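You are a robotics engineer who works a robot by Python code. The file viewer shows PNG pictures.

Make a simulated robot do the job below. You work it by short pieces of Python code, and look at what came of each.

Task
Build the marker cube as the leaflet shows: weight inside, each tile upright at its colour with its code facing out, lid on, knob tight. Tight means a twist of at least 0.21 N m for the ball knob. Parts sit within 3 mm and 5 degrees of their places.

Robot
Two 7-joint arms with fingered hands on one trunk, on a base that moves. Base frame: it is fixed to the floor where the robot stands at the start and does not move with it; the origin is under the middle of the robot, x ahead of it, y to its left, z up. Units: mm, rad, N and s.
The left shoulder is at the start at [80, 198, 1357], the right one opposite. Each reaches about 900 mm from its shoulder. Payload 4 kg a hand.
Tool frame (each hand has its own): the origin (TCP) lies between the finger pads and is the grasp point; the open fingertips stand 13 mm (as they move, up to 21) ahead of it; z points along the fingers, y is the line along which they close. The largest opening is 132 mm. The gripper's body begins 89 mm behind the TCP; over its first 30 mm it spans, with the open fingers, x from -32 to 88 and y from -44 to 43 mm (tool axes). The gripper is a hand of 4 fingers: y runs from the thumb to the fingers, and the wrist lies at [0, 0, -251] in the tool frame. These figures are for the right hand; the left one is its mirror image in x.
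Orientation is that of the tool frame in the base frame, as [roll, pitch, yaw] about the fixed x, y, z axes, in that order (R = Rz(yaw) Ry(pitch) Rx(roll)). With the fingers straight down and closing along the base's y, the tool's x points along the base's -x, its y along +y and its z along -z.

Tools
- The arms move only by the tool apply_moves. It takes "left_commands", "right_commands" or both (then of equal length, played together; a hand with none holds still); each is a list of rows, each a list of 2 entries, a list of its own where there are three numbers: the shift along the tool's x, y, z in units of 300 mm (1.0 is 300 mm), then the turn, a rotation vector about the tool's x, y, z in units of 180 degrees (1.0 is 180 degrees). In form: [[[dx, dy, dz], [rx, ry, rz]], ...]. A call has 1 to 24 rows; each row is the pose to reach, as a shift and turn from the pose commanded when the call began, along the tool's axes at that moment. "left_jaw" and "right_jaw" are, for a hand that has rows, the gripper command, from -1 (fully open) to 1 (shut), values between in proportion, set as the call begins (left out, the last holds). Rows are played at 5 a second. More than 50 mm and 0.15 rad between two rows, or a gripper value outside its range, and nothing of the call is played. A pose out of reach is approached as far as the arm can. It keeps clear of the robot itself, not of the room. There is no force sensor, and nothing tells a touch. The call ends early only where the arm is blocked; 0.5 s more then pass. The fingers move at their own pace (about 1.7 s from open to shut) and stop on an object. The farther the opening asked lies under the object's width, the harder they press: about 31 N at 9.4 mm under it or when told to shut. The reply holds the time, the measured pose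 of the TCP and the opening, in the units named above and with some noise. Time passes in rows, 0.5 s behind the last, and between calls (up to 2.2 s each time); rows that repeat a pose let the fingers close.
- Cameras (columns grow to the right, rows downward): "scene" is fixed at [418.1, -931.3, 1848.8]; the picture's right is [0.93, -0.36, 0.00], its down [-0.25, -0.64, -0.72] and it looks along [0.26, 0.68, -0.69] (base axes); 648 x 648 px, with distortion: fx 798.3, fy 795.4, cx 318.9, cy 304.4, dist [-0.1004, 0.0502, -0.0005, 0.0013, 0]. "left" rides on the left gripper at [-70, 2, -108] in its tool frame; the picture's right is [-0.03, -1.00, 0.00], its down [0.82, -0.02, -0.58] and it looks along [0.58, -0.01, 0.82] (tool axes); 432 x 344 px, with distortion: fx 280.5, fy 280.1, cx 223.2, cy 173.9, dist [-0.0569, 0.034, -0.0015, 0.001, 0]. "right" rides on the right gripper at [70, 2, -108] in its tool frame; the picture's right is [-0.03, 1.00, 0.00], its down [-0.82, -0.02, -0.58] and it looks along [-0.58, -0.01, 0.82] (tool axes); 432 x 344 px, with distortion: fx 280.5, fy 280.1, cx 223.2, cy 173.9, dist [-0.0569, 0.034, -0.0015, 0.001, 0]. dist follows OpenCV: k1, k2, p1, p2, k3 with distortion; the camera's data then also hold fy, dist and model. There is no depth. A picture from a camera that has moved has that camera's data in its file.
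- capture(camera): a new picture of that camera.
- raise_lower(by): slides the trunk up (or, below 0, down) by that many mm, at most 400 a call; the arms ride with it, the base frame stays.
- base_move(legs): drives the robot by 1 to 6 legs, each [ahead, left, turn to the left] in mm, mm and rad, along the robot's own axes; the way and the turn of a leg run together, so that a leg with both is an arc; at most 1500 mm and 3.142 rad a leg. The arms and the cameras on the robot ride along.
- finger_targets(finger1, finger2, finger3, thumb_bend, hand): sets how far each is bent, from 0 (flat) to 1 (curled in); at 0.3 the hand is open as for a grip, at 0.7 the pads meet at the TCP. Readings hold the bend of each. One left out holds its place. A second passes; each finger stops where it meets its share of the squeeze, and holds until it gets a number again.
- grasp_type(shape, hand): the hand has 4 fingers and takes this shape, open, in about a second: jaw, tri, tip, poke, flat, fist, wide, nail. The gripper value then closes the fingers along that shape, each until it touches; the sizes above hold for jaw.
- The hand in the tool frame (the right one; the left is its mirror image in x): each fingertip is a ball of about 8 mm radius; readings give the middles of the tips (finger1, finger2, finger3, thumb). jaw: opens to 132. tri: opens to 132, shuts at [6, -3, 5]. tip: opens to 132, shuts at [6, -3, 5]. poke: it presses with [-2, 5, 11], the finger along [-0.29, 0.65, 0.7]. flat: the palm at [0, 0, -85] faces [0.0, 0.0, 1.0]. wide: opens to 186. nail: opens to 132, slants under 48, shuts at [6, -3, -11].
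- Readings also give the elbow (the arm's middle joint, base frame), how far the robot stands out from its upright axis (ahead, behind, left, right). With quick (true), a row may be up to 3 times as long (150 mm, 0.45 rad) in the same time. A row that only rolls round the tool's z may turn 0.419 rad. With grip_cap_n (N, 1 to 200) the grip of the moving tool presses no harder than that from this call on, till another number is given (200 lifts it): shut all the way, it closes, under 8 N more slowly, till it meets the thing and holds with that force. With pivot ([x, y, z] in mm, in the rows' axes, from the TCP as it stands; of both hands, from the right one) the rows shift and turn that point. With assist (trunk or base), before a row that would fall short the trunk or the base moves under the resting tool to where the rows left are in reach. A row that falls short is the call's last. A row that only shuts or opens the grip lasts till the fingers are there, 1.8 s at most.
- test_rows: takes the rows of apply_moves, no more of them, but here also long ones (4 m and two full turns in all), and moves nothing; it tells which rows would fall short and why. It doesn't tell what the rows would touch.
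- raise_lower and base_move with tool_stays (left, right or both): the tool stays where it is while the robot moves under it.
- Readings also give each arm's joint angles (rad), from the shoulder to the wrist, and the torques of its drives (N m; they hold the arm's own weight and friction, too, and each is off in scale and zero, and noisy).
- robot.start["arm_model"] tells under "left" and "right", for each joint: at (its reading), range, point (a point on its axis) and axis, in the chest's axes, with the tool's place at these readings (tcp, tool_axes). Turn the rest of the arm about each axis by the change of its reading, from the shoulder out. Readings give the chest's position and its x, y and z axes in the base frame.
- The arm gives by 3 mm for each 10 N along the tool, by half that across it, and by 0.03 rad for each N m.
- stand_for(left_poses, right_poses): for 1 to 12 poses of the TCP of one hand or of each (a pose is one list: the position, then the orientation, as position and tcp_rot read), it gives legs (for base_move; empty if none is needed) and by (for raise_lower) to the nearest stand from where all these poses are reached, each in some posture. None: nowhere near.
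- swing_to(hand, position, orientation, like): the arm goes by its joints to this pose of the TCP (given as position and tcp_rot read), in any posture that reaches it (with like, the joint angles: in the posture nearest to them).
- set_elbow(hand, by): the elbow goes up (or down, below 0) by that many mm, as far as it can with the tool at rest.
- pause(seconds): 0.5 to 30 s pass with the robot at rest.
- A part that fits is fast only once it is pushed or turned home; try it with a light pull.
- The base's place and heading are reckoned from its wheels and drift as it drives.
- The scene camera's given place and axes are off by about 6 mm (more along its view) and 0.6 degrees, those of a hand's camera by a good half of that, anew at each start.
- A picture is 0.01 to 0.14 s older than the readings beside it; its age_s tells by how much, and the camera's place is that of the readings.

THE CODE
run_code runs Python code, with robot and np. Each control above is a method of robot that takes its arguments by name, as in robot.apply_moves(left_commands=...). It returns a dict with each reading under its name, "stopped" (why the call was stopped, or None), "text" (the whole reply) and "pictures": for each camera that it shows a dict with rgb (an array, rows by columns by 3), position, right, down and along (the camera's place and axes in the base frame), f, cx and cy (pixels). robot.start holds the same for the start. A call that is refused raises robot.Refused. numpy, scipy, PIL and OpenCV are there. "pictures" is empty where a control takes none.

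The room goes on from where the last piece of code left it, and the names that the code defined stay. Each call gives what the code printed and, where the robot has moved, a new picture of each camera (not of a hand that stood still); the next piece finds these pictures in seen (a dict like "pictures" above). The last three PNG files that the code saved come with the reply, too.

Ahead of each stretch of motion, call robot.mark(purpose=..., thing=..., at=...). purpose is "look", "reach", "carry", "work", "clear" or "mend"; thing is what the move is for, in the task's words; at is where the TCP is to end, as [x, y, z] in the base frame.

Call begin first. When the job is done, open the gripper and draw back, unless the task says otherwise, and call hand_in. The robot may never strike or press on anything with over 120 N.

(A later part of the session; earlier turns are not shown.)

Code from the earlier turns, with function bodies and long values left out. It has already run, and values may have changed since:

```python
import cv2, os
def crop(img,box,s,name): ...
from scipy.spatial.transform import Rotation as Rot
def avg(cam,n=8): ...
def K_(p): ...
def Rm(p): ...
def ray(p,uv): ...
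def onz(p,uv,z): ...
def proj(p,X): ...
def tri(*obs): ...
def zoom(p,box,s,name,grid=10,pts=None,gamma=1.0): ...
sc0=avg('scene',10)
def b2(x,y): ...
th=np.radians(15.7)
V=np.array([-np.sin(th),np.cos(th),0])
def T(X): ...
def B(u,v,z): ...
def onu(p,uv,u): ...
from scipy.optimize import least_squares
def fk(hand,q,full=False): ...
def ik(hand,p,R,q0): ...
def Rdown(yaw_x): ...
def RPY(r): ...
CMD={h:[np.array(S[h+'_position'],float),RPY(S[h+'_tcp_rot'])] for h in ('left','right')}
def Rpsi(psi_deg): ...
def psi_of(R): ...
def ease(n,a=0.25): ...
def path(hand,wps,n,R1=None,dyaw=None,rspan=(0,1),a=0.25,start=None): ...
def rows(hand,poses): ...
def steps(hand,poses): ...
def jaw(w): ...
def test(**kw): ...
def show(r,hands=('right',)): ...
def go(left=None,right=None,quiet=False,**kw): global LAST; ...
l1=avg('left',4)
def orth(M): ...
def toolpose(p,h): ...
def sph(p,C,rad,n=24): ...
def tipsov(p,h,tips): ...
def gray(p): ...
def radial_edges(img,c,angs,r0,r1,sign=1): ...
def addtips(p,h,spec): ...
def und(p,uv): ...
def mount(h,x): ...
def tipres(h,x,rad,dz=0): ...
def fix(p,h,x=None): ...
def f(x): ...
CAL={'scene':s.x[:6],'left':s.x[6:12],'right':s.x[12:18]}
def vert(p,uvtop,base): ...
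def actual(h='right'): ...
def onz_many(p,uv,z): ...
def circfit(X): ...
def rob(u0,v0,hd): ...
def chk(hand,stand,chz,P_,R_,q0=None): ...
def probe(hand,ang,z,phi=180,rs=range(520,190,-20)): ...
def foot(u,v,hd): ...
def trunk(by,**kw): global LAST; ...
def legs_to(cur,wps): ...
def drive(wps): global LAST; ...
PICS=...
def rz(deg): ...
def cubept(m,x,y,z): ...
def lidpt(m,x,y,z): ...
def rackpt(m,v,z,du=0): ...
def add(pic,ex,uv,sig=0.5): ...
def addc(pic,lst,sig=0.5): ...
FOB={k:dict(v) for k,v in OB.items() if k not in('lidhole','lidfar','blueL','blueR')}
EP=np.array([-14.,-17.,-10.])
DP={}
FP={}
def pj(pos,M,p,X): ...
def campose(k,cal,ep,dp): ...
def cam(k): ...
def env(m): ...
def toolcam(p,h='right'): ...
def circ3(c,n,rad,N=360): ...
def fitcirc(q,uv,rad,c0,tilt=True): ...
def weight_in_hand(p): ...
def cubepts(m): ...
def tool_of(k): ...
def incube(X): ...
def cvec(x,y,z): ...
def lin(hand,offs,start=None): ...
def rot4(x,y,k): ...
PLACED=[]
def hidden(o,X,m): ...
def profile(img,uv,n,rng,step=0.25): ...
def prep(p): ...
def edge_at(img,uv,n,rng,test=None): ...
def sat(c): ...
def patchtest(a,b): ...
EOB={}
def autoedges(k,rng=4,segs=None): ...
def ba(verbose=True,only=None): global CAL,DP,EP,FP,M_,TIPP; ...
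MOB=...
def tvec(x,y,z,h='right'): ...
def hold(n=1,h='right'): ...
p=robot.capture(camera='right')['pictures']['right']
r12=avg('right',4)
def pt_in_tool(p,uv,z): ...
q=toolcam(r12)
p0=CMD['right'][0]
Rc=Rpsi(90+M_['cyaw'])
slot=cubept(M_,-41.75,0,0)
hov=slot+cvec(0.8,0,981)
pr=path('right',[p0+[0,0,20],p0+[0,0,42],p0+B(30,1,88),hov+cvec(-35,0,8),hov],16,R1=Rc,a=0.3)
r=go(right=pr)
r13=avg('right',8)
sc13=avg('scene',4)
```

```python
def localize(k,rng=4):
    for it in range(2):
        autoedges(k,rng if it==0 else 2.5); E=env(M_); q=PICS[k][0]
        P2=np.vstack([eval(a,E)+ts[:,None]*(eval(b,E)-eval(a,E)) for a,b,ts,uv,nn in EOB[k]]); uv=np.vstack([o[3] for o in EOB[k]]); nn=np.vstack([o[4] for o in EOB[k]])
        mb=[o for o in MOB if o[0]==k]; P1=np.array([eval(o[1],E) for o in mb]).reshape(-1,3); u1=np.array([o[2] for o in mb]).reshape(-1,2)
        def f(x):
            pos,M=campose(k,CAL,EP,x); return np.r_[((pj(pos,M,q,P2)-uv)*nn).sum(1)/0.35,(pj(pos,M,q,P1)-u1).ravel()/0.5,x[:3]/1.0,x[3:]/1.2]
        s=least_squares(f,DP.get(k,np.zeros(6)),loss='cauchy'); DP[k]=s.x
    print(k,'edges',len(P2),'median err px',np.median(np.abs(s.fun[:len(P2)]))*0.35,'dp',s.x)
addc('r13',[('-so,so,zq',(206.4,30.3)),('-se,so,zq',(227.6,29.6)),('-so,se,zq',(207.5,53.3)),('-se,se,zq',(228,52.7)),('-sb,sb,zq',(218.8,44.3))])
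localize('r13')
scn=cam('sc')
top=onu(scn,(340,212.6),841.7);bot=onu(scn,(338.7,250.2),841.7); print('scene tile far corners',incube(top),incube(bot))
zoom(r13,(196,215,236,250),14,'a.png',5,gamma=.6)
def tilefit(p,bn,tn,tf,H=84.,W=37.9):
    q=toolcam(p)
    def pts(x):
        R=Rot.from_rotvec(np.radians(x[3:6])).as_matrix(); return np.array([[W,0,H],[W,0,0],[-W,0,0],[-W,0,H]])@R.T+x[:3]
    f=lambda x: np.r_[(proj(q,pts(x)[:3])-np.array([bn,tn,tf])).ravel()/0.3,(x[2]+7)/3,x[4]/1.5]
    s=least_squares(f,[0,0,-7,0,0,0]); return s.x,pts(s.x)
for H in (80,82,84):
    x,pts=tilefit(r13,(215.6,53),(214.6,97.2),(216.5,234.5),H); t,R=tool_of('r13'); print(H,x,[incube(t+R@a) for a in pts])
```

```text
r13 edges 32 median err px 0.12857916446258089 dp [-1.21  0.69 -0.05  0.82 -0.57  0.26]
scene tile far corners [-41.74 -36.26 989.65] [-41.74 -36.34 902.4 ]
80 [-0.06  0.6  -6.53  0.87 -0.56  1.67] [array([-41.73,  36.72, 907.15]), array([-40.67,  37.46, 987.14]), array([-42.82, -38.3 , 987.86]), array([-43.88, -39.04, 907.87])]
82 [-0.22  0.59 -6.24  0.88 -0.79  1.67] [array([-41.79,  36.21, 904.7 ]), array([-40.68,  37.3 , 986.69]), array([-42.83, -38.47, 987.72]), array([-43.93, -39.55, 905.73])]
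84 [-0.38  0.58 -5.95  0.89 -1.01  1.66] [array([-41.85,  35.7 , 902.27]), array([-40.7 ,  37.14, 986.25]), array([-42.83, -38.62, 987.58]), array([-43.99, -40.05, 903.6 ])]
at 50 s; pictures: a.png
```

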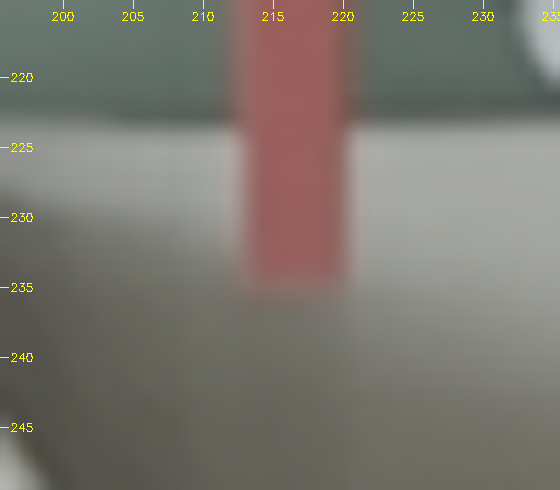

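```python
q=cam('r11')
def onv(p,uv,v):
    o,d=ray(p,uv); return o+d*(v-o@V)/(d@V)
a=onz(q,(214.6,77),M_['zt']); print(T(a),T(onv(q,(216.7,44.2),T(a)[1])))
PICS['r12']=(r12,'right',2); localize('r12'); q=cam('r12')
a=onz(q,(214.3,97.3),M_['zt']); b=onz(q,(217.2,234.5),M_['zt']); print(T(a),T(b),T(onv(q,(215,52.3),T(a)[1])))
# rack base top corner and rail top at its far end, r11 and r12
print('rack base',T(tri((cam('r11'),(200.5,226.5)),(q,(196.7,248)))[0]),'rail',T(tri((cam('r11'),(209.6,238.5)),(q,(206.7,262.5)))[0]))
sc13=avg('scene',12)
zoom(sc13,(305,195,355,262),16,'a.png',5,gamma=.7)
zoom(l1,(85,215,175,280),11,'b.png',5,gamma=.7)
```

```text
[721.49 -73.76 888.88] [721.14 -73.76 807.04]
r12 edges 29 median err px 0.18904925166455944 dp [ 0.04  0.4  -0.66 -0.22  0.21 -0.06]
[723.59 -73.85 888.88] [ 722.06 -150.    888.88] [722.07 -73.85 809.61]
rack base [ 695.64 -264.75  802.1 ] rail [ 706.81 -263.4   821.38]
at 50 s; pictures: a.png, b.png
```

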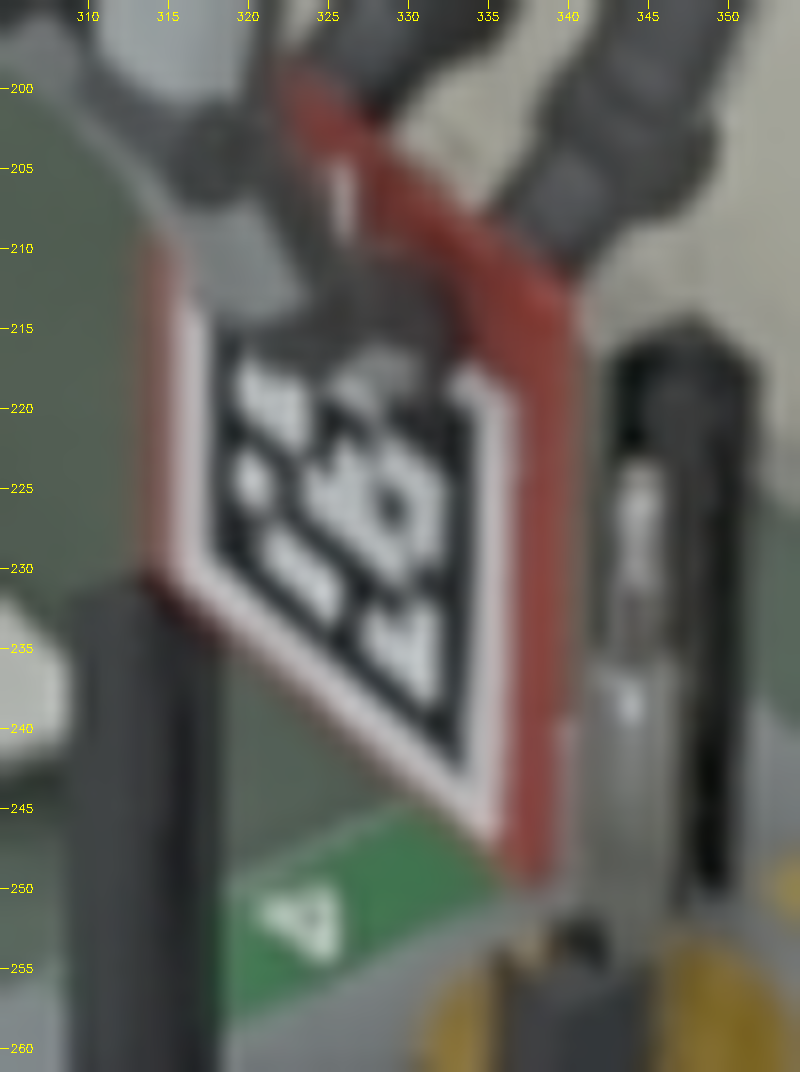

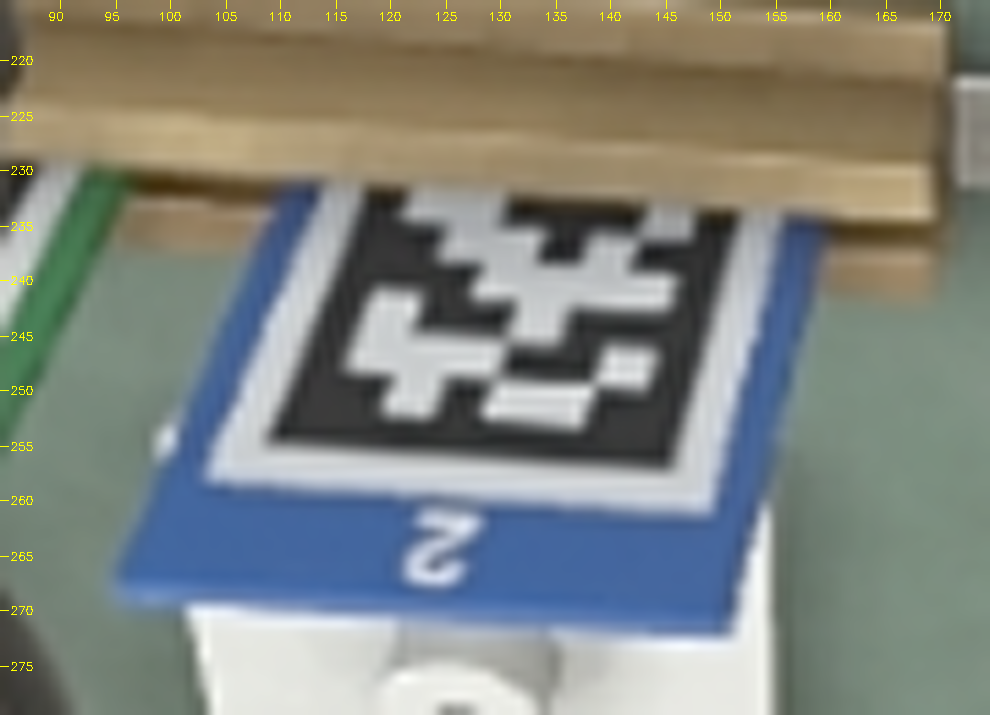

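```python
HT=83.
def align(k,x,side,psi,zbot):
    """command pose that puts the held tile (pose x in the tool) upright over its slots with its lower edge at zbot"""
    t,R=tool_of(k); Rt=Rot.from_rotvec(np.radians(x[3:6])).as_matrix()
    c=rz(90*side)@[41.8,0,0]; Rd=Rpsi(psi+M_['cyaw'])@Rt.T; td=cubept(M_,c[0],c[1],zbot+HT)-Rd@x[:3]
    print('shift',rz(np.degrees(th)+M_['cyaw']).T@(td-t),'turn',np.degrees(Rot.from_matrix(Rd@R.T).as_rotvec()))
    return CMD['right'][0]+td-t,Rd@R.T@CMD['right'][1]
x,pts=tilefit(r13,(215.6,53),(214.6,97.2),(216.6,234.9),HT)
pd,Rd=align('r13',x,2,90,898)
r=go(right=path('right',[pd],3,R1=Rd))
r14=avg('right',8); PICS['r14']=(r14,'right',2); localize('r14')
zoom(r14,(180,20,260,130),10,'a.png',5,gamma=.55)
zoom(r14,(196,215,236,250),14,'b.png',5,gamma=.6)
```

```text
shift [ 0.    0.62 -6.44] turn [ 1.09 -0.49  1.58]
right T [ 841.91 -106.81  976.7 ] err [-0.52  0.17  2.14] rot err deg [-0.06  0.05 -0.02] psi 91.7 w 0.1
   q [0.606, 0.0, 0.803, 1.103, 2.197, 2.471, 1.035] tau [-1.36, 12.17, 9.64, 6.8, -0.21, -0.11, 0.0]
   tips [[17.7, 7.9, 4.2], [-18.4, 7.1, 5.1], [-18.3, -6.9, 3.8], [19.2, -6.2, 5.3]] bend [0.7, 0.71, 0.71, 0.7]
t 50.4 chest [512.4, 665.9, 1420.5] base [512.1, 667.1, -0.244] stopped None
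r14 edges 35 median err px 0.058996618672211565 dp [-0.55 -0.96 -1.31 -0.15  0.   -0.19]
at 50 s; pictures: scene, right, a.png, b.png
```

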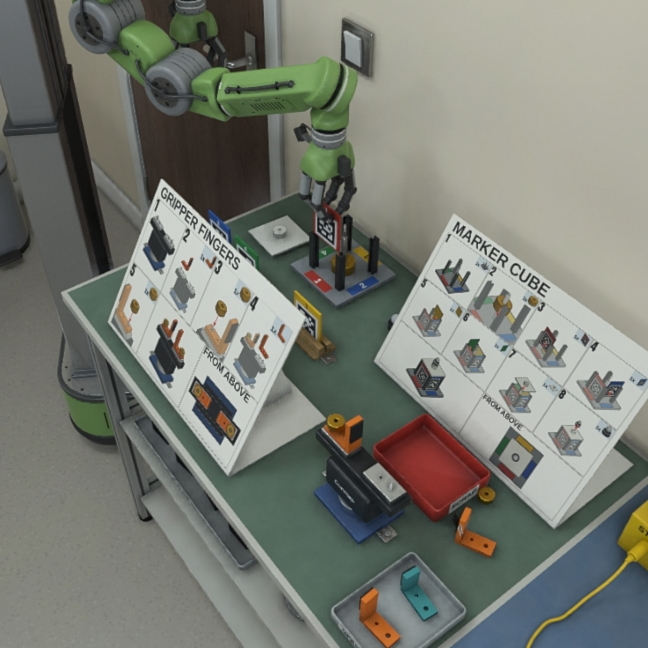

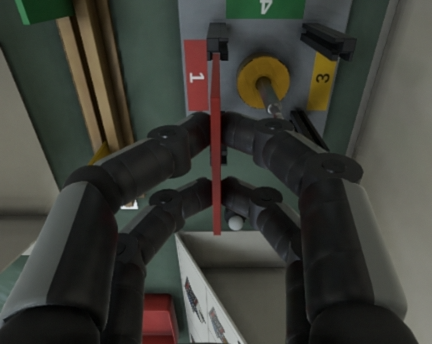

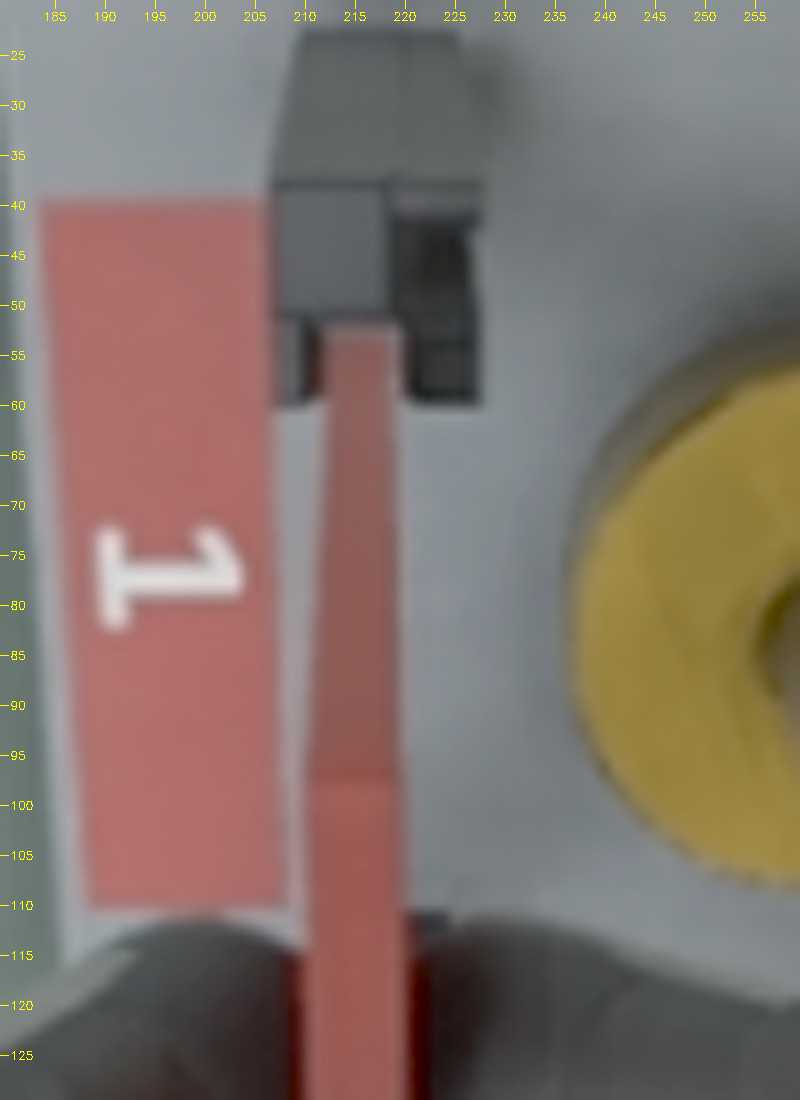

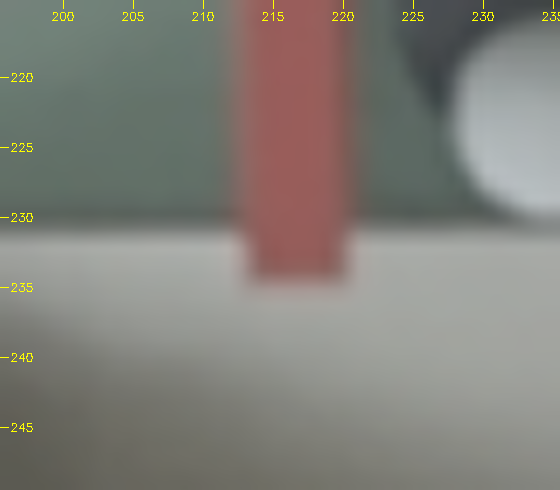

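```python
t,R=tool_of('r14'); print([incube(t+R@a) for a in pts])
pd,Rd=align('r14',x,2,90,898); d=pd-CMD['right'][0]; d[2]=0
if np.linalg.norm(d)<1.2:
    r=go(right=lin('right',[d+[0,0,-z] for z in (2,4.5,7,10,14,19,24)]))
    r15=avg('right',4); PICS['r15']=(r15,'right',2); localize('r15'); t,R=tool_of('r15'); print([incube(t+R@a) for a in pts])
    zoom(r15,(150,10,290,150),8,'a.png',10,gamma=.55)
```

```text
[array([-41.6 ,  39.21, 897.71]), array([-41.37,  39.21, 980.71]), array([-41.53, -36.59, 980.71]), array([-41.76, -36.59, 897.71])]
shift [-0.33 -1.31  0.29] turn [ 0.04 -0.15  0.12]
at 50 s; pictures: none, as the robot has not moved
```

```python
r=go(right=lin('right',[d+[0,0,-z] for z in (0.5,3,6,9,13,18,24)]))
r15=avg('right',4); PICS['r15']=(r15,'right',2); localize('r15'); t,R=tool_of('r15'); print([incube(t+R@a) for a in pts])
zoom(r15,(150,10,290,150),8,'a.png',10,gamma=.55)
```

```text
right T [ 839.8  -107.67  951.7 ] err [-2.3   0.62  1.14] rot err deg [-0.17  0.01 -0.02] psi 91.7 w 0.1
   q [0.607, 0.021, 0.716, 1.121, 2.267, 2.374, 1.103] tau [-1.77, 11.69, 9.38, 6.65, -0.14, 0.05, 0.02]
   tips [[17.7, 7.9, 4.2], [-18.4, 7.1, 5.1], [-18.3, -6.9, 3.8], [19.2, -6.2, 5.3]] bend [0.7, 0.71, 0.71, 0.7]
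t 52.2 chest [512.4, 665.9, 1420.5] base [512.1, 667.1, -0.244] stopped None
r15 edges 37 median err px 0.07240624120367092 dp [ 0.84  0.94 -0.05  0.09 -0.24  0.37]
[array([-41.94,  38.04, 873.64]), array([-41.57,  38.17, 956.64]), array([-41.79, -37.63, 956.76]), array([-42.15, -37.76, 873.76])]
at 52 s; pictures: scene, right, a.png
```

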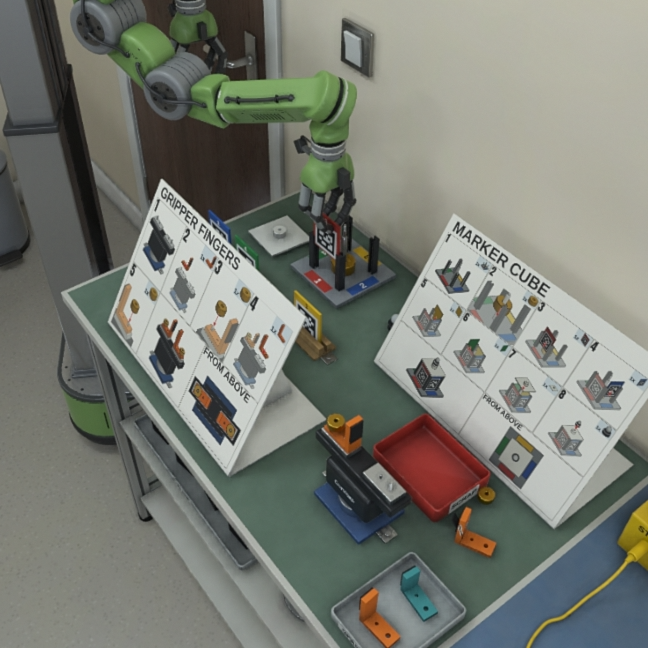

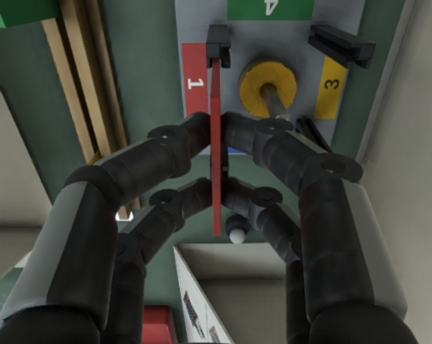

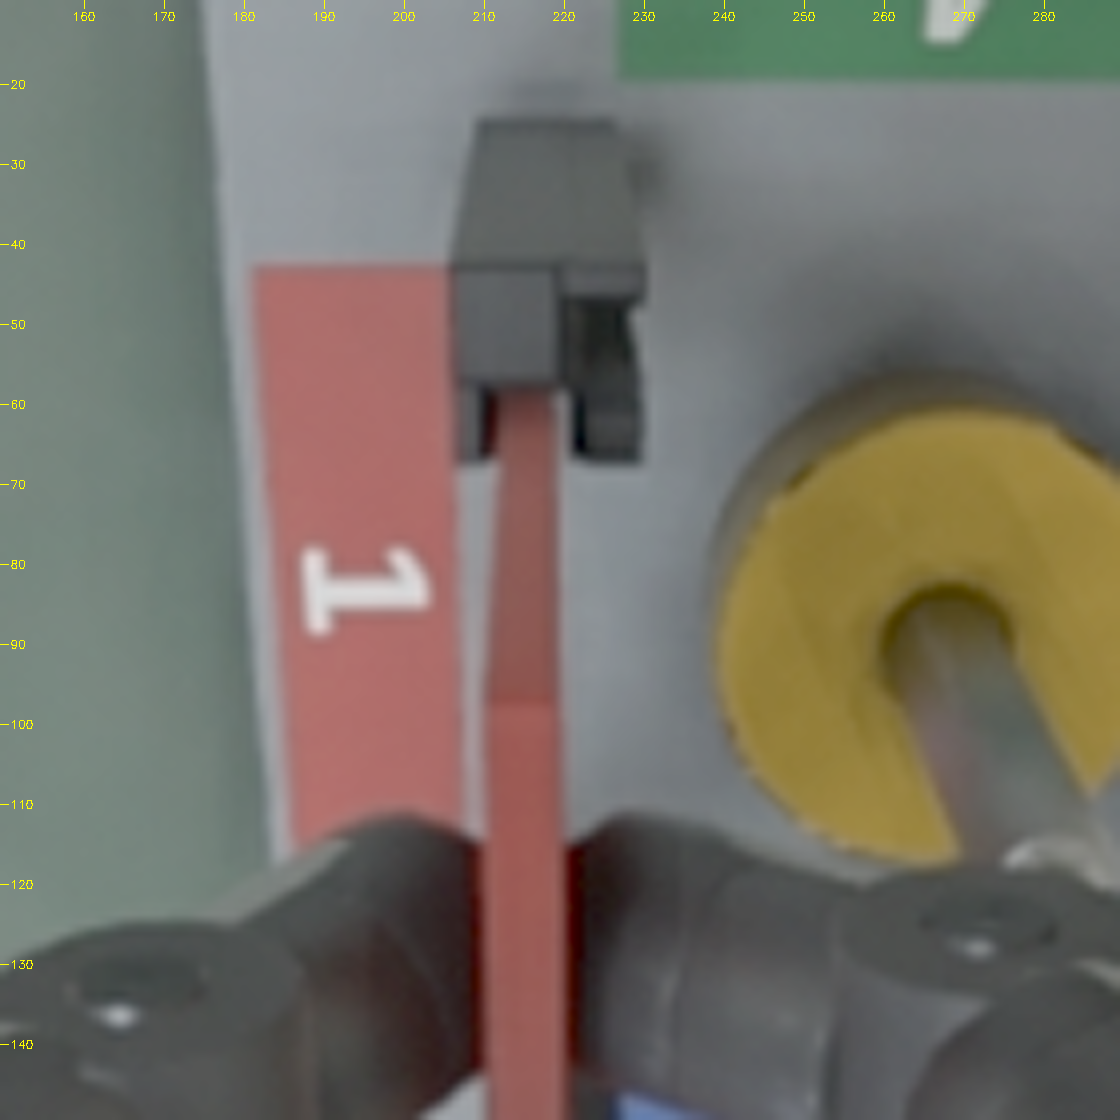

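```python
r=go(right=path('right',[CMD['right'][0]+cvec(0.2,0,-65)],9,a=0.35))
r16=avg('right',4); PICS['r16']=(r16,'right',2); localize('r16'); t,R=tool_of('r16'); print([incube(t+R@a) for a in pts]); print('tcp',incube(t),'cmd',incube(CMD['right'][0]))
zoom(r16,(110,20,330,270),5,'a.png',10,gamma=.55)
```

```text
right T [ 840.5  -108.49  888.1 ] err [-1.8  -0.2   2.54] rot err deg [-0.06  0.05 -0.02] psi 91.7 w 0.1
   q [0.607, 0.087, 0.522, 1.094, 2.431, 2.117, 1.265] tau [-1.76, 11.54, 8.27, 6.26, -0.2, 0.01, 0.01]
   tips [[17.7, 7.9, 4.2], [-18.4, 7.1, 5.1], [-18.3, -6.9, 3.8], [19.2, -6.2, 5.3]] bend [0.7, 0.71, 0.71, 0.7]
t 54.4 chest [512.1, 666.4, 1420.5] base [512.1, 667.1, -0.244] stopped None
r16 edges 42 median err px 0.1243525636418552 dp [-0.18 -0.14 -0.57 -7.47 -0.09  0.34]
[array([-41.73,  37.48, 810.22]), array([-41.31,  38.13, 893.22]), array([-41.36, -37.67, 893.81]), array([-41.78, -38.32, 810.81])]
tcp [-41.9    0.45 887.04] cmd [-41.08  -0.69 885.56]
at 54 s; pictures: scene, right, a.png
```

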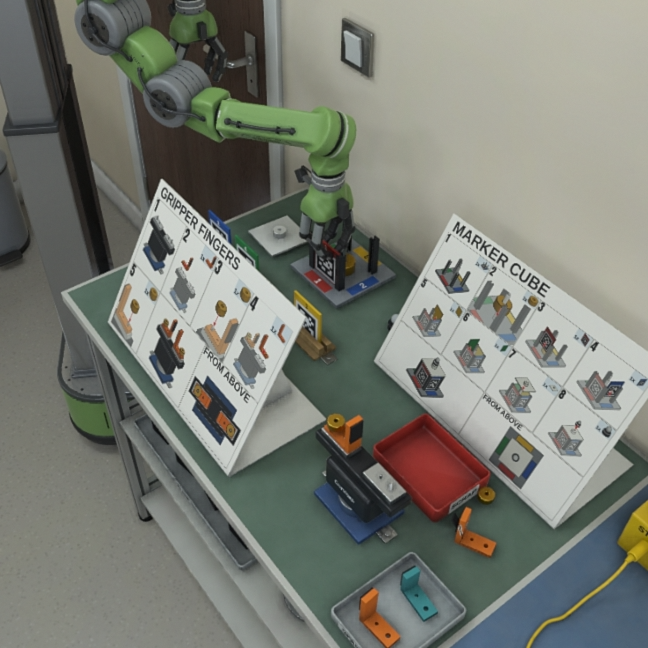

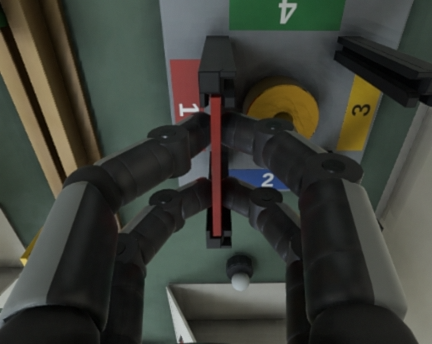

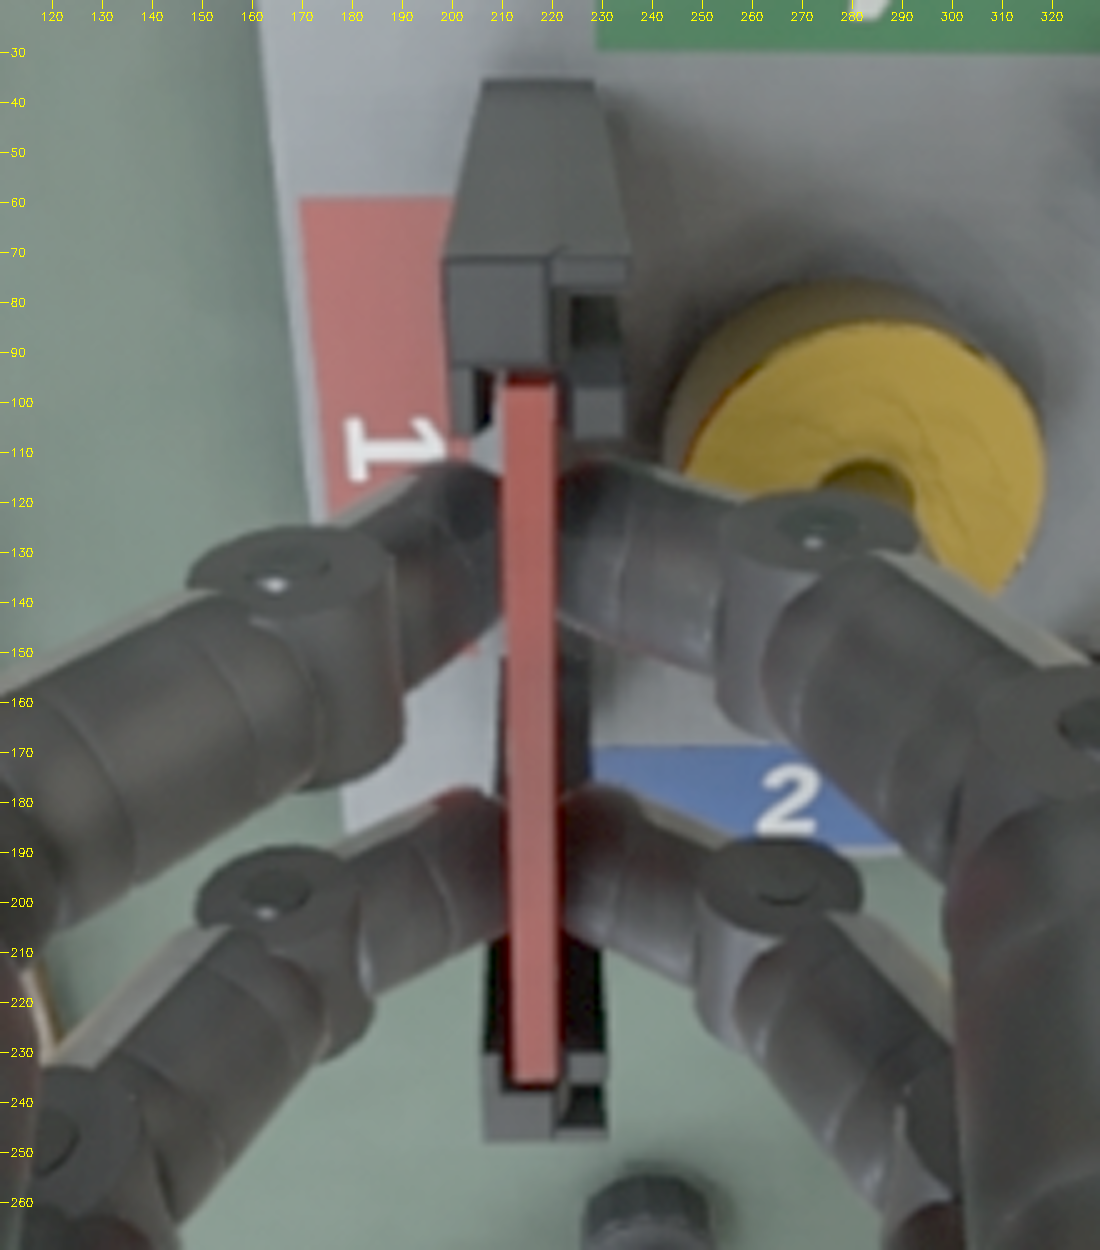

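```python
def scshift(a,b,box):
    x0,y0,x1,y1=box; A=gray(a)[y0:y1,x0:x1].astype(np.float32); Bq=gray(b)[y0:y1,x0:x1].astype(np.float32)
    w=np.eye(2,3,dtype=np.float32); cc,w=cv2.findTransformECC(A,Bq,w,cv2.MOTION_TRANSLATION,(3,100,1e-5),None,3); return np.round(w[:,2],2),round(cc,3)
sc16=avg('scene',6)
for n,bx in (('blue patch',(347,277,398,300)),('front corner',(322,293,352,312)),('ref M leaflet',(372,345,400,375))): print(n,scshift(sc0,sc16,bx))
addc('r16',[('-so,so,zq',(198,71.2)),('-se,so,zq',(235.3,70.8)),('-so,se,zq',(200,107)),('-se,se,zq',(234.3,107.3)),('-so,-so,zq',(206.3,247.7)),('-se,-so,zq',(231,247.5)),('-so,-se,zq',(206,230)),('-se,-se,zq',(230.6,230)),('-so,so,zp',(206,35.6)),('-se,so,zp',(228.3,35.5))])
DP['r16']=np.zeros(6); localize('r16'); q=cam('r16')
for z in (892,893.5,894.5,896): a,b=onz(q,(215.5,96.8),z),onz(q,(216.8,236),z); print(z,incube(a),incube(b))
FOB['Mbl']['r16']=(166.5,286.3); FOB['ball']['r16']=(240,281.5)
print(proj(q,[FP['Mbl'],FP['ball']]))
zoom(r16,(150,245,270,310),9,'a.png',5,gamma=.55,pts=proj(q,[FP['Mbl'],FP['ball']]))
```

```text
blue patch (array([0.38, 0.11], dtype=float32), 0.805)
front corner (array([-0.11,  0.14], dtype=float32), 0.988)
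ref M leaflet (array([ 0.  , -0.02], dtype=float32), 1.0)
r16 edges 42 median err px 0.11852865353883156 dp [-0.46 -0.57 -0.16 -1.15 -0.04  0.07]
892 [-41.37  37.27 892.  ] [-41.7  -41.04 892.  ]
893.5 [-41.35  37.79 893.5 ] [-41.68 -39.42 893.5 ]
894.5 [-41.34  38.14 894.5 ] [-41.66 -38.35 894.5 ]
896 [-41.32  38.66 896.  ] [-41.64 -36.73 896.  ]
[[165.03 286.28]
 [239.56 281.14]]
at 54 s; pictures: a.png
```

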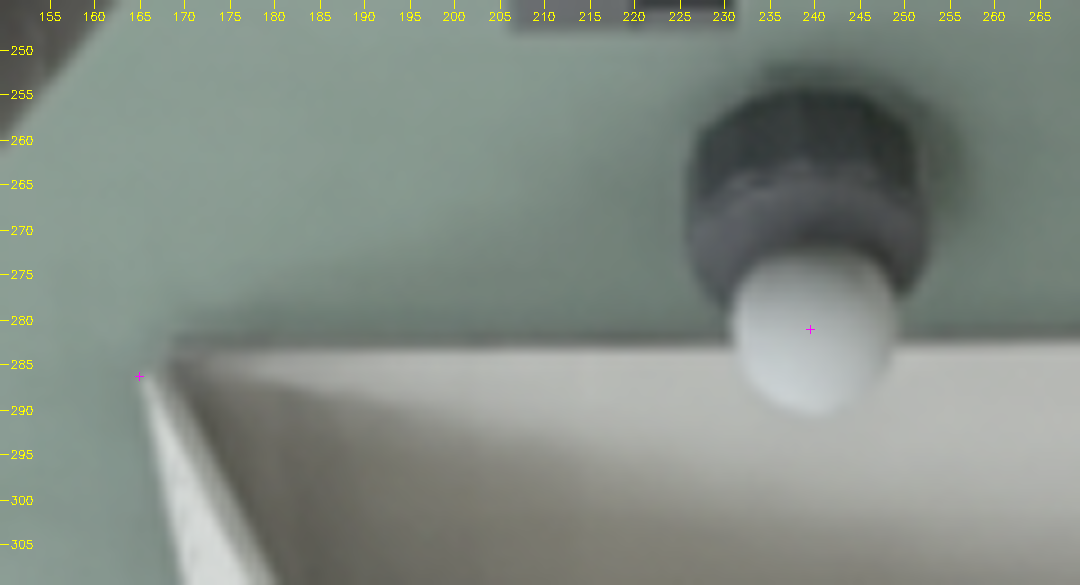

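```python
HT=84.
def localize(k,rng=4):
    for it in range(2):
        autoedges(k,rng if it==0 else 2.5); E=env(M_); q=PICS[k][0]
        eo=EOB[k]; P2=np.vstack([eval(a,E)+ts[:,None]*(eval(b,E)-eval(a,E)) for a,b,ts,uv,nn in eo]+[np.zeros((0,3))]); uv=np.vstack([o[3] for o in eo]+[np.zeros((0,2))]); nn=np.vstack([o[4] for o in eo]+[np.zeros((0,2))])
        mb=[o for o in MOB if o[0]==k]; P1=np.array([eval(o[1],E) for o in mb]).reshape(-1,3); u1=np.array([o[2] for o in mb]).reshape(-1,2)
        def g(x):
            pos,M=campose(k,CAL,EP,x); return np.r_[((pj(pos,M,q,P2)-uv)*nn).sum(1)/0.4,(pj(pos,M,q,P1)-u1).ravel()/0.5]
        x=DP.get(k,np.zeros(6))
        for c in (4,2,1):
            s=least_squares(lambda x: np.r_[(lambda r_: np.sign(r_)*c*np.sqrt(np.log1p((r_/c)**2)))(g(x)),x[:3]/0.8,x[3:]/0.8],x); x=s.x
        DP[k]=x
    print(k,'edges',len(P2),'median err px',np.round(np.median(np.abs(g(x)))*0.4,2),'dp',x)
p0=CMD['right'][0]
robot.mark(purpose='clear',thing='red tile',at=(p0+[0,0,35]).tolist())
r=go(right=hold(),right_jaw=jaw(26),quiet=True); print(r['right_gripper_width']); PLACED.append(2)
blue=rackpt(M_,M_['vb'],0,M_['dub'])
pr=path('right',[p0+[0,0,22],p0+B(-8,10,42),blue+B(15,-25,922),blue+B(0.8,-0.8,911)],13,R1=Rpsi(90))
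test(right=pr+[(pr[-1][0]+[0,0,-30],pr[-1][1])]); print([np.round(T(p[0])) for p in pr])
```

```text
26.1
right max step [30.  0.]
every row is in reach
right fingertips at the last pose, as now bent (base frame): [[687.0, 298.0, 877.0], [696.0, 264.0, 877.0], [657.0, 252.0, 877.0], [647.0, 288.0, 877.0]]
[array([ 842., -108.,  891.]), array([ 842., -108.,  905.]), array([ 837., -102.,  925.]), array([823., -82., 927.]), array([809., -60., 927.]), array([795., -39., 927.]), array([782., -17., 926.]), array([769.,   5., 925.]), array([756.,  27., 924.]), array([742.,  49., 923.]), array([731.,  68., 919.]), array([725.,  79., 913.]), array([723.,  83., 911.])]
at 56 s; pictures: scene, right
```

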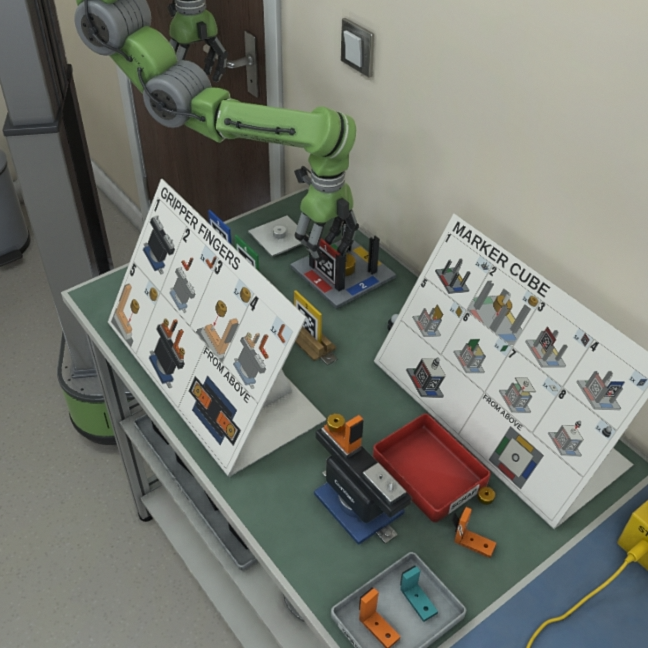

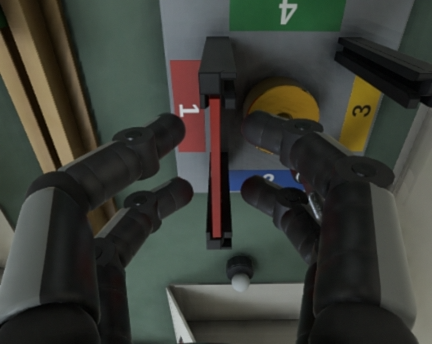

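```python
robot.mark(purpose='reach',thing='blue tile',at=(blue+[0,0,882]).tolist())
pr=path('right',[p0+[0,0,26],p0+B(-8,10,44),blue+B(15,-25,924),blue+B(0.8,-0.8,911)],14,R1=Rpsi(90),a=0.3)
r=go(right=pr)
r17=avg('right',6); PICS['r17']=(r17,'right',2)
zoom(r17,(0,0,432,344),3,'a.png',20,gamma=.7,pts=proj(cam('r17'),[rackpt(M_,M_[k]+s*M_['tw'],M_['zt']) for k in ('vb','vg','vy') for s in (1,-1)]+[lidpt(M_,a*48.2,b*48.2,M_['zl']) for a in (1,-1) for b in (1,-1)]))
zoom(r17,(190,30,250,215),6,'b.png',5,gamma=.7)
```

```text
STOPPED t: 59.3
left_position: [722.8, 577.3, 1039.7]
left_tcp_rot: [-3.141, 0.001, -1.322]
left_gripper_width: 50.1
left_shape: jaw
left_bend: [0.55, 0.55, 0.55, 0.55]
left_fingertips: [[-17.8, 33.1, 5.1], [17.8, 33.2, 5.4], [18.1, -32.9, 5.1], [-18.7, -33.2, 5.4]]
left_joint angles: [-1.011, -0.96, 1.525, 1.436, 1.121, -2.667, -0.52]
left_joint torques: [0.06, 2.92, 10.35, 4.88, 0.1, -0.01, 0.02]
left_elbow: [631.2, 853.5, 1195.9]
right_position: [683.4, 263.9, 919.6]
right_tcp_rot: [3.135, -0.001, 1.848]
right_gripper_width: 26.1
right_shape: jaw
right_bend: [0.62, 0.62, 0.62, 0.62]
right_fingertips: [[18.5, 20.2, 5.1], [-18.2, 21.5, 4.2], [-18.4, -21.0, 4.5], [19.3, -21.0, 4.7]]
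right_joint angles: [0.695, -0.707, 0.745, 1.812, 2.278, 2.342, 1.059]
right_joint torques: [-1.78, 3.58, 5.99, 6.22, -0.39, 0.04, 0.01]
right_elbow: [501.1, 509.7, 1121.2]
right joints allow a turn about the tool's z of: [2.094, 0.0]
trunk travel left (down, up): [-826.0, 14.0]
robot x, y, heading: [512.1, 667.1, -0.244]
stands out: [329.0, 275.0, 399.0, 404.0]
chest position: [510.5, 666.9, 1415.6]
chest axes: [[0.9708, -0.2398, -0.0008], [0.2398, 0.9708, 0.0007], [0.0006, -0.0008, 1.0]]
stopped in row 14 (right hand): the arm was blocked (arm near the robot's body); the commanded pose is now the measured one
right T [729.31  69.13 919.6 ] err [  6.81 -14.05   8.6 ] rot err deg [ 0.16 -0.35  0.18] psi 90.2 w 26.1
   q [0.695, -0.707, 0.745, 1.812, 2.278, 2.342, 1.059] tau [-1.78, 3.58, 5.99, 6.22, -0.39, 0.04, 0.01]
   tips [[18.5, 20.2, 5.1], [-18.2, 21.5, 4.2], [-18.4, -21.0, 4.5], [19.3, -21.0, 4.7]] bend [0.62, 0.62, 0.62, 0.62]
t 59.3 chest [510.5, 666.9, 1415.6] base [512.1, 667.1, -0.244] stopped stopped in row 14 (right hand): the arm was blocked (arm near the robot's body); the commanded pose is now the measured one
at 59 s; pictures: scene, right, a.png, b.png
```

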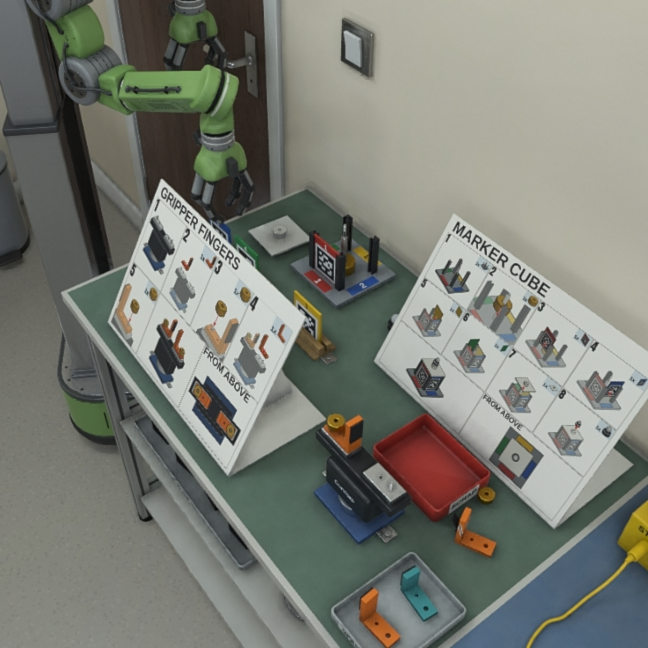

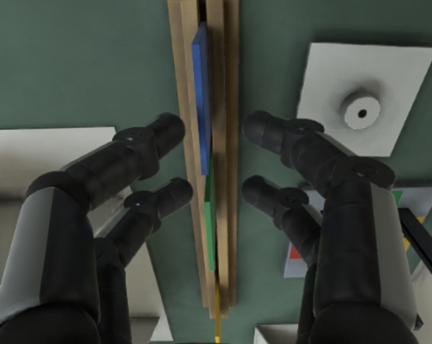

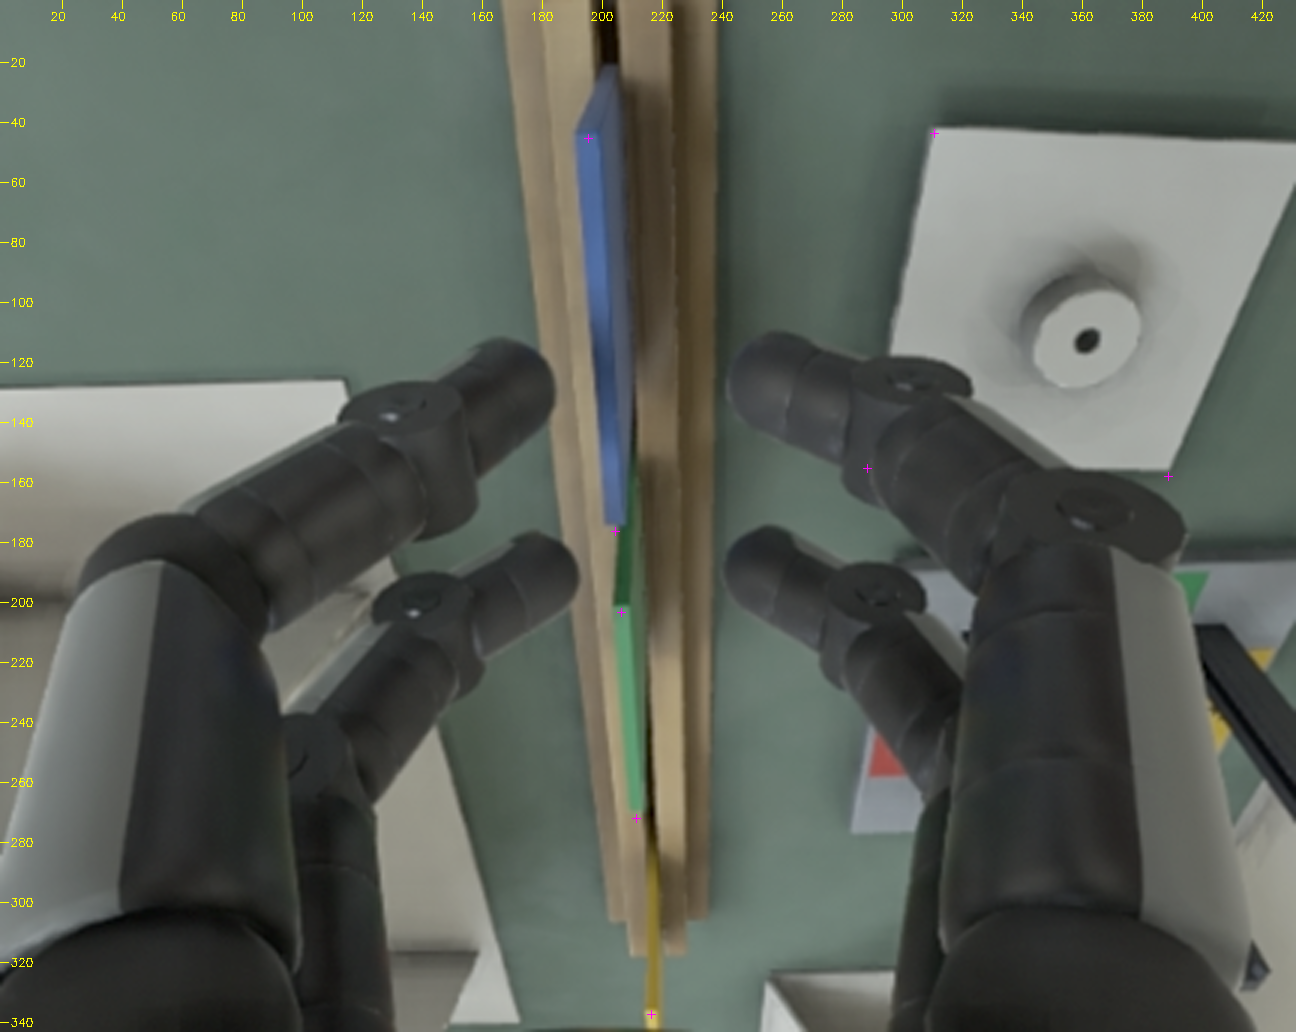

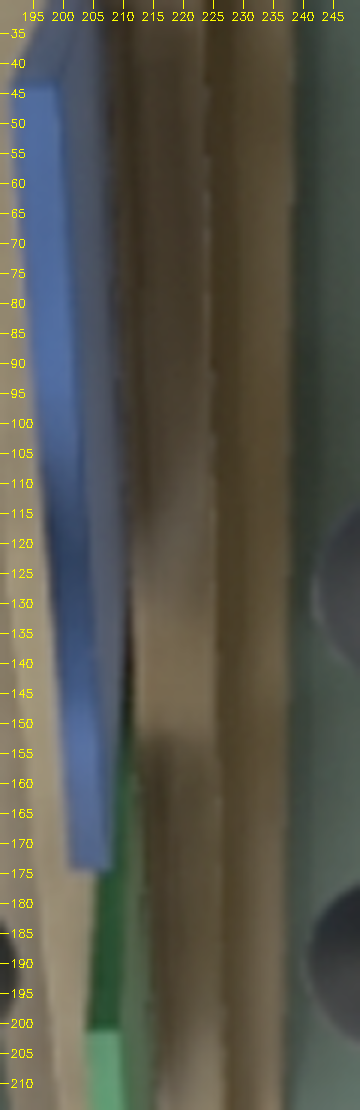

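```python
for ex,uv in [('vb+tw,zt,dub',(195,43.5)),('vb-tw,zt,dub',(204.5,174.5)),('vg+tw,zt,dug',(206.6,201.3)),('vg-tw,zt,dug',(211.6,270))]: add('r17','K('+ex+')',uv,0.5)
for ex,uv in [('-la,la,zl',(309.8,41.7)),('la,-la,zl',(389.7,156)),('0,0,zlh',(361.7,112.7))]: add('r17','L('+ex+')',uv,0.6)
addc('r17',[('-a,-a,zp',(283.2,276.7)),('-p1,-pl,zp',(289,258))],0.7)
localize('r17'); t,R=tool_of('r17'); CMD['right']=[t.copy(),R.copy()]; print(T(t),psi_of(R))
g=blue+[0,0,882]
pr=path('right',[g+B(1,-5,22),g+B(0,0,0)],7,R1=Rpsi(90))
Rb=Rpsi(180+M_['cyaw']); slot=cubept(M_,0,-41.8,0)
pc=path('right',[g+[0,0,24],g+B(12,-25,50),B(800,-60,995),slot+cvec(-25,0,992),slot+[0,0,981]],17,R1=Rb,dyaw=90,rspan=(0.22,0.95),start=pr[-1])
test(right=pr+pc); print([np.round(T(p[0])) for p in pr+pc])
```

```text
r17 edges 3 median err px 0.2 dp [ 0.52 -1.13  0.89 -0.35 -0.03 -0.56]
[729.44  70.89 919.85] 90.25084544281965
right max step [26.34  0.14]
every row is in reach
right fingertips at the last pose, as now bent (base frame): [[867.0, 110.0, 976.0], [902.0, 120.0, 976.0], [913.0, 79.0, 976.0], [878.0, 69.0, 976.0]]
[array([728.,  72., 918.]), array([725.,  75., 913.]), array([723.,  78., 906.]), array([722.,  81., 899.]), array([722.,  82., 891.]), array([722.,  84., 885.]), array([722.,  84., 882.]), array([722.,  84., 887.]), array([722.,  84., 897.]), array([723.,  81., 915.]), array([732.,  63., 929.]), array([742.,  44., 944.]), array([752.,  24., 958.]), array([763.,   4., 972.]), array([774., -16., 983.]), array([787., -38., 992.]), array([800., -60., 995.]), array([812., -84., 995.]), array([ 823., -108.,  994.]), array([ 836., -131.,  994.]), array([ 853., -147.,  992.]), array([ 870., -151.,  988.]), array([ 879., -150.,  983.]), array([ 883., -149.,  981.])]
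at 59 s; pictures: scene
```

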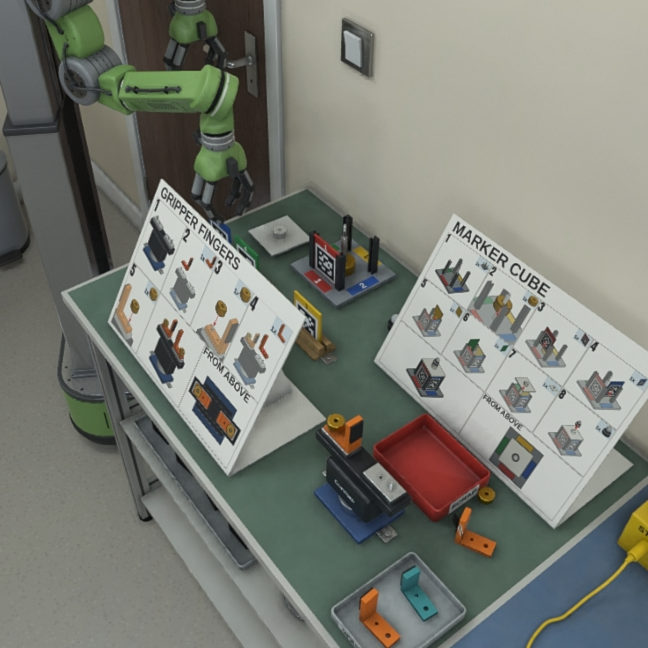

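```python
r=go(right=pr)
r18=avg('right',3); PICS['r18']=(r18,'right',2)
zoom(r18,(150,0,290,300),4,'a.png',10,gamma=.8)
```

```text
right T [721.08  84.53 881.3 ] err [-0.63  0.55 -0.7 ] rot err deg [ 0.16 -0.35  0.18] psi 90.2 w 26.1
   q [0.703, -0.686, 0.604, 1.838, 2.379, 2.185, 1.152] tau [-1.5, 3.0, 5.02, 6.67, -0.25, -0.1, 0.07]
   tips [[18.5, 20.2, 5.1], [-18.2, 21.5, 4.2], [-18.4, -21.0, 4.5], [19.3, -21.0, 4.7]] bend [0.62, 0.62, 0.62, 0.62]
t 61.6 chest [511.4, 668.5, 1413.2] base [512.1, 667.1, -0.244] stopped None
at 62 s; pictures: scene, right, a.png
```

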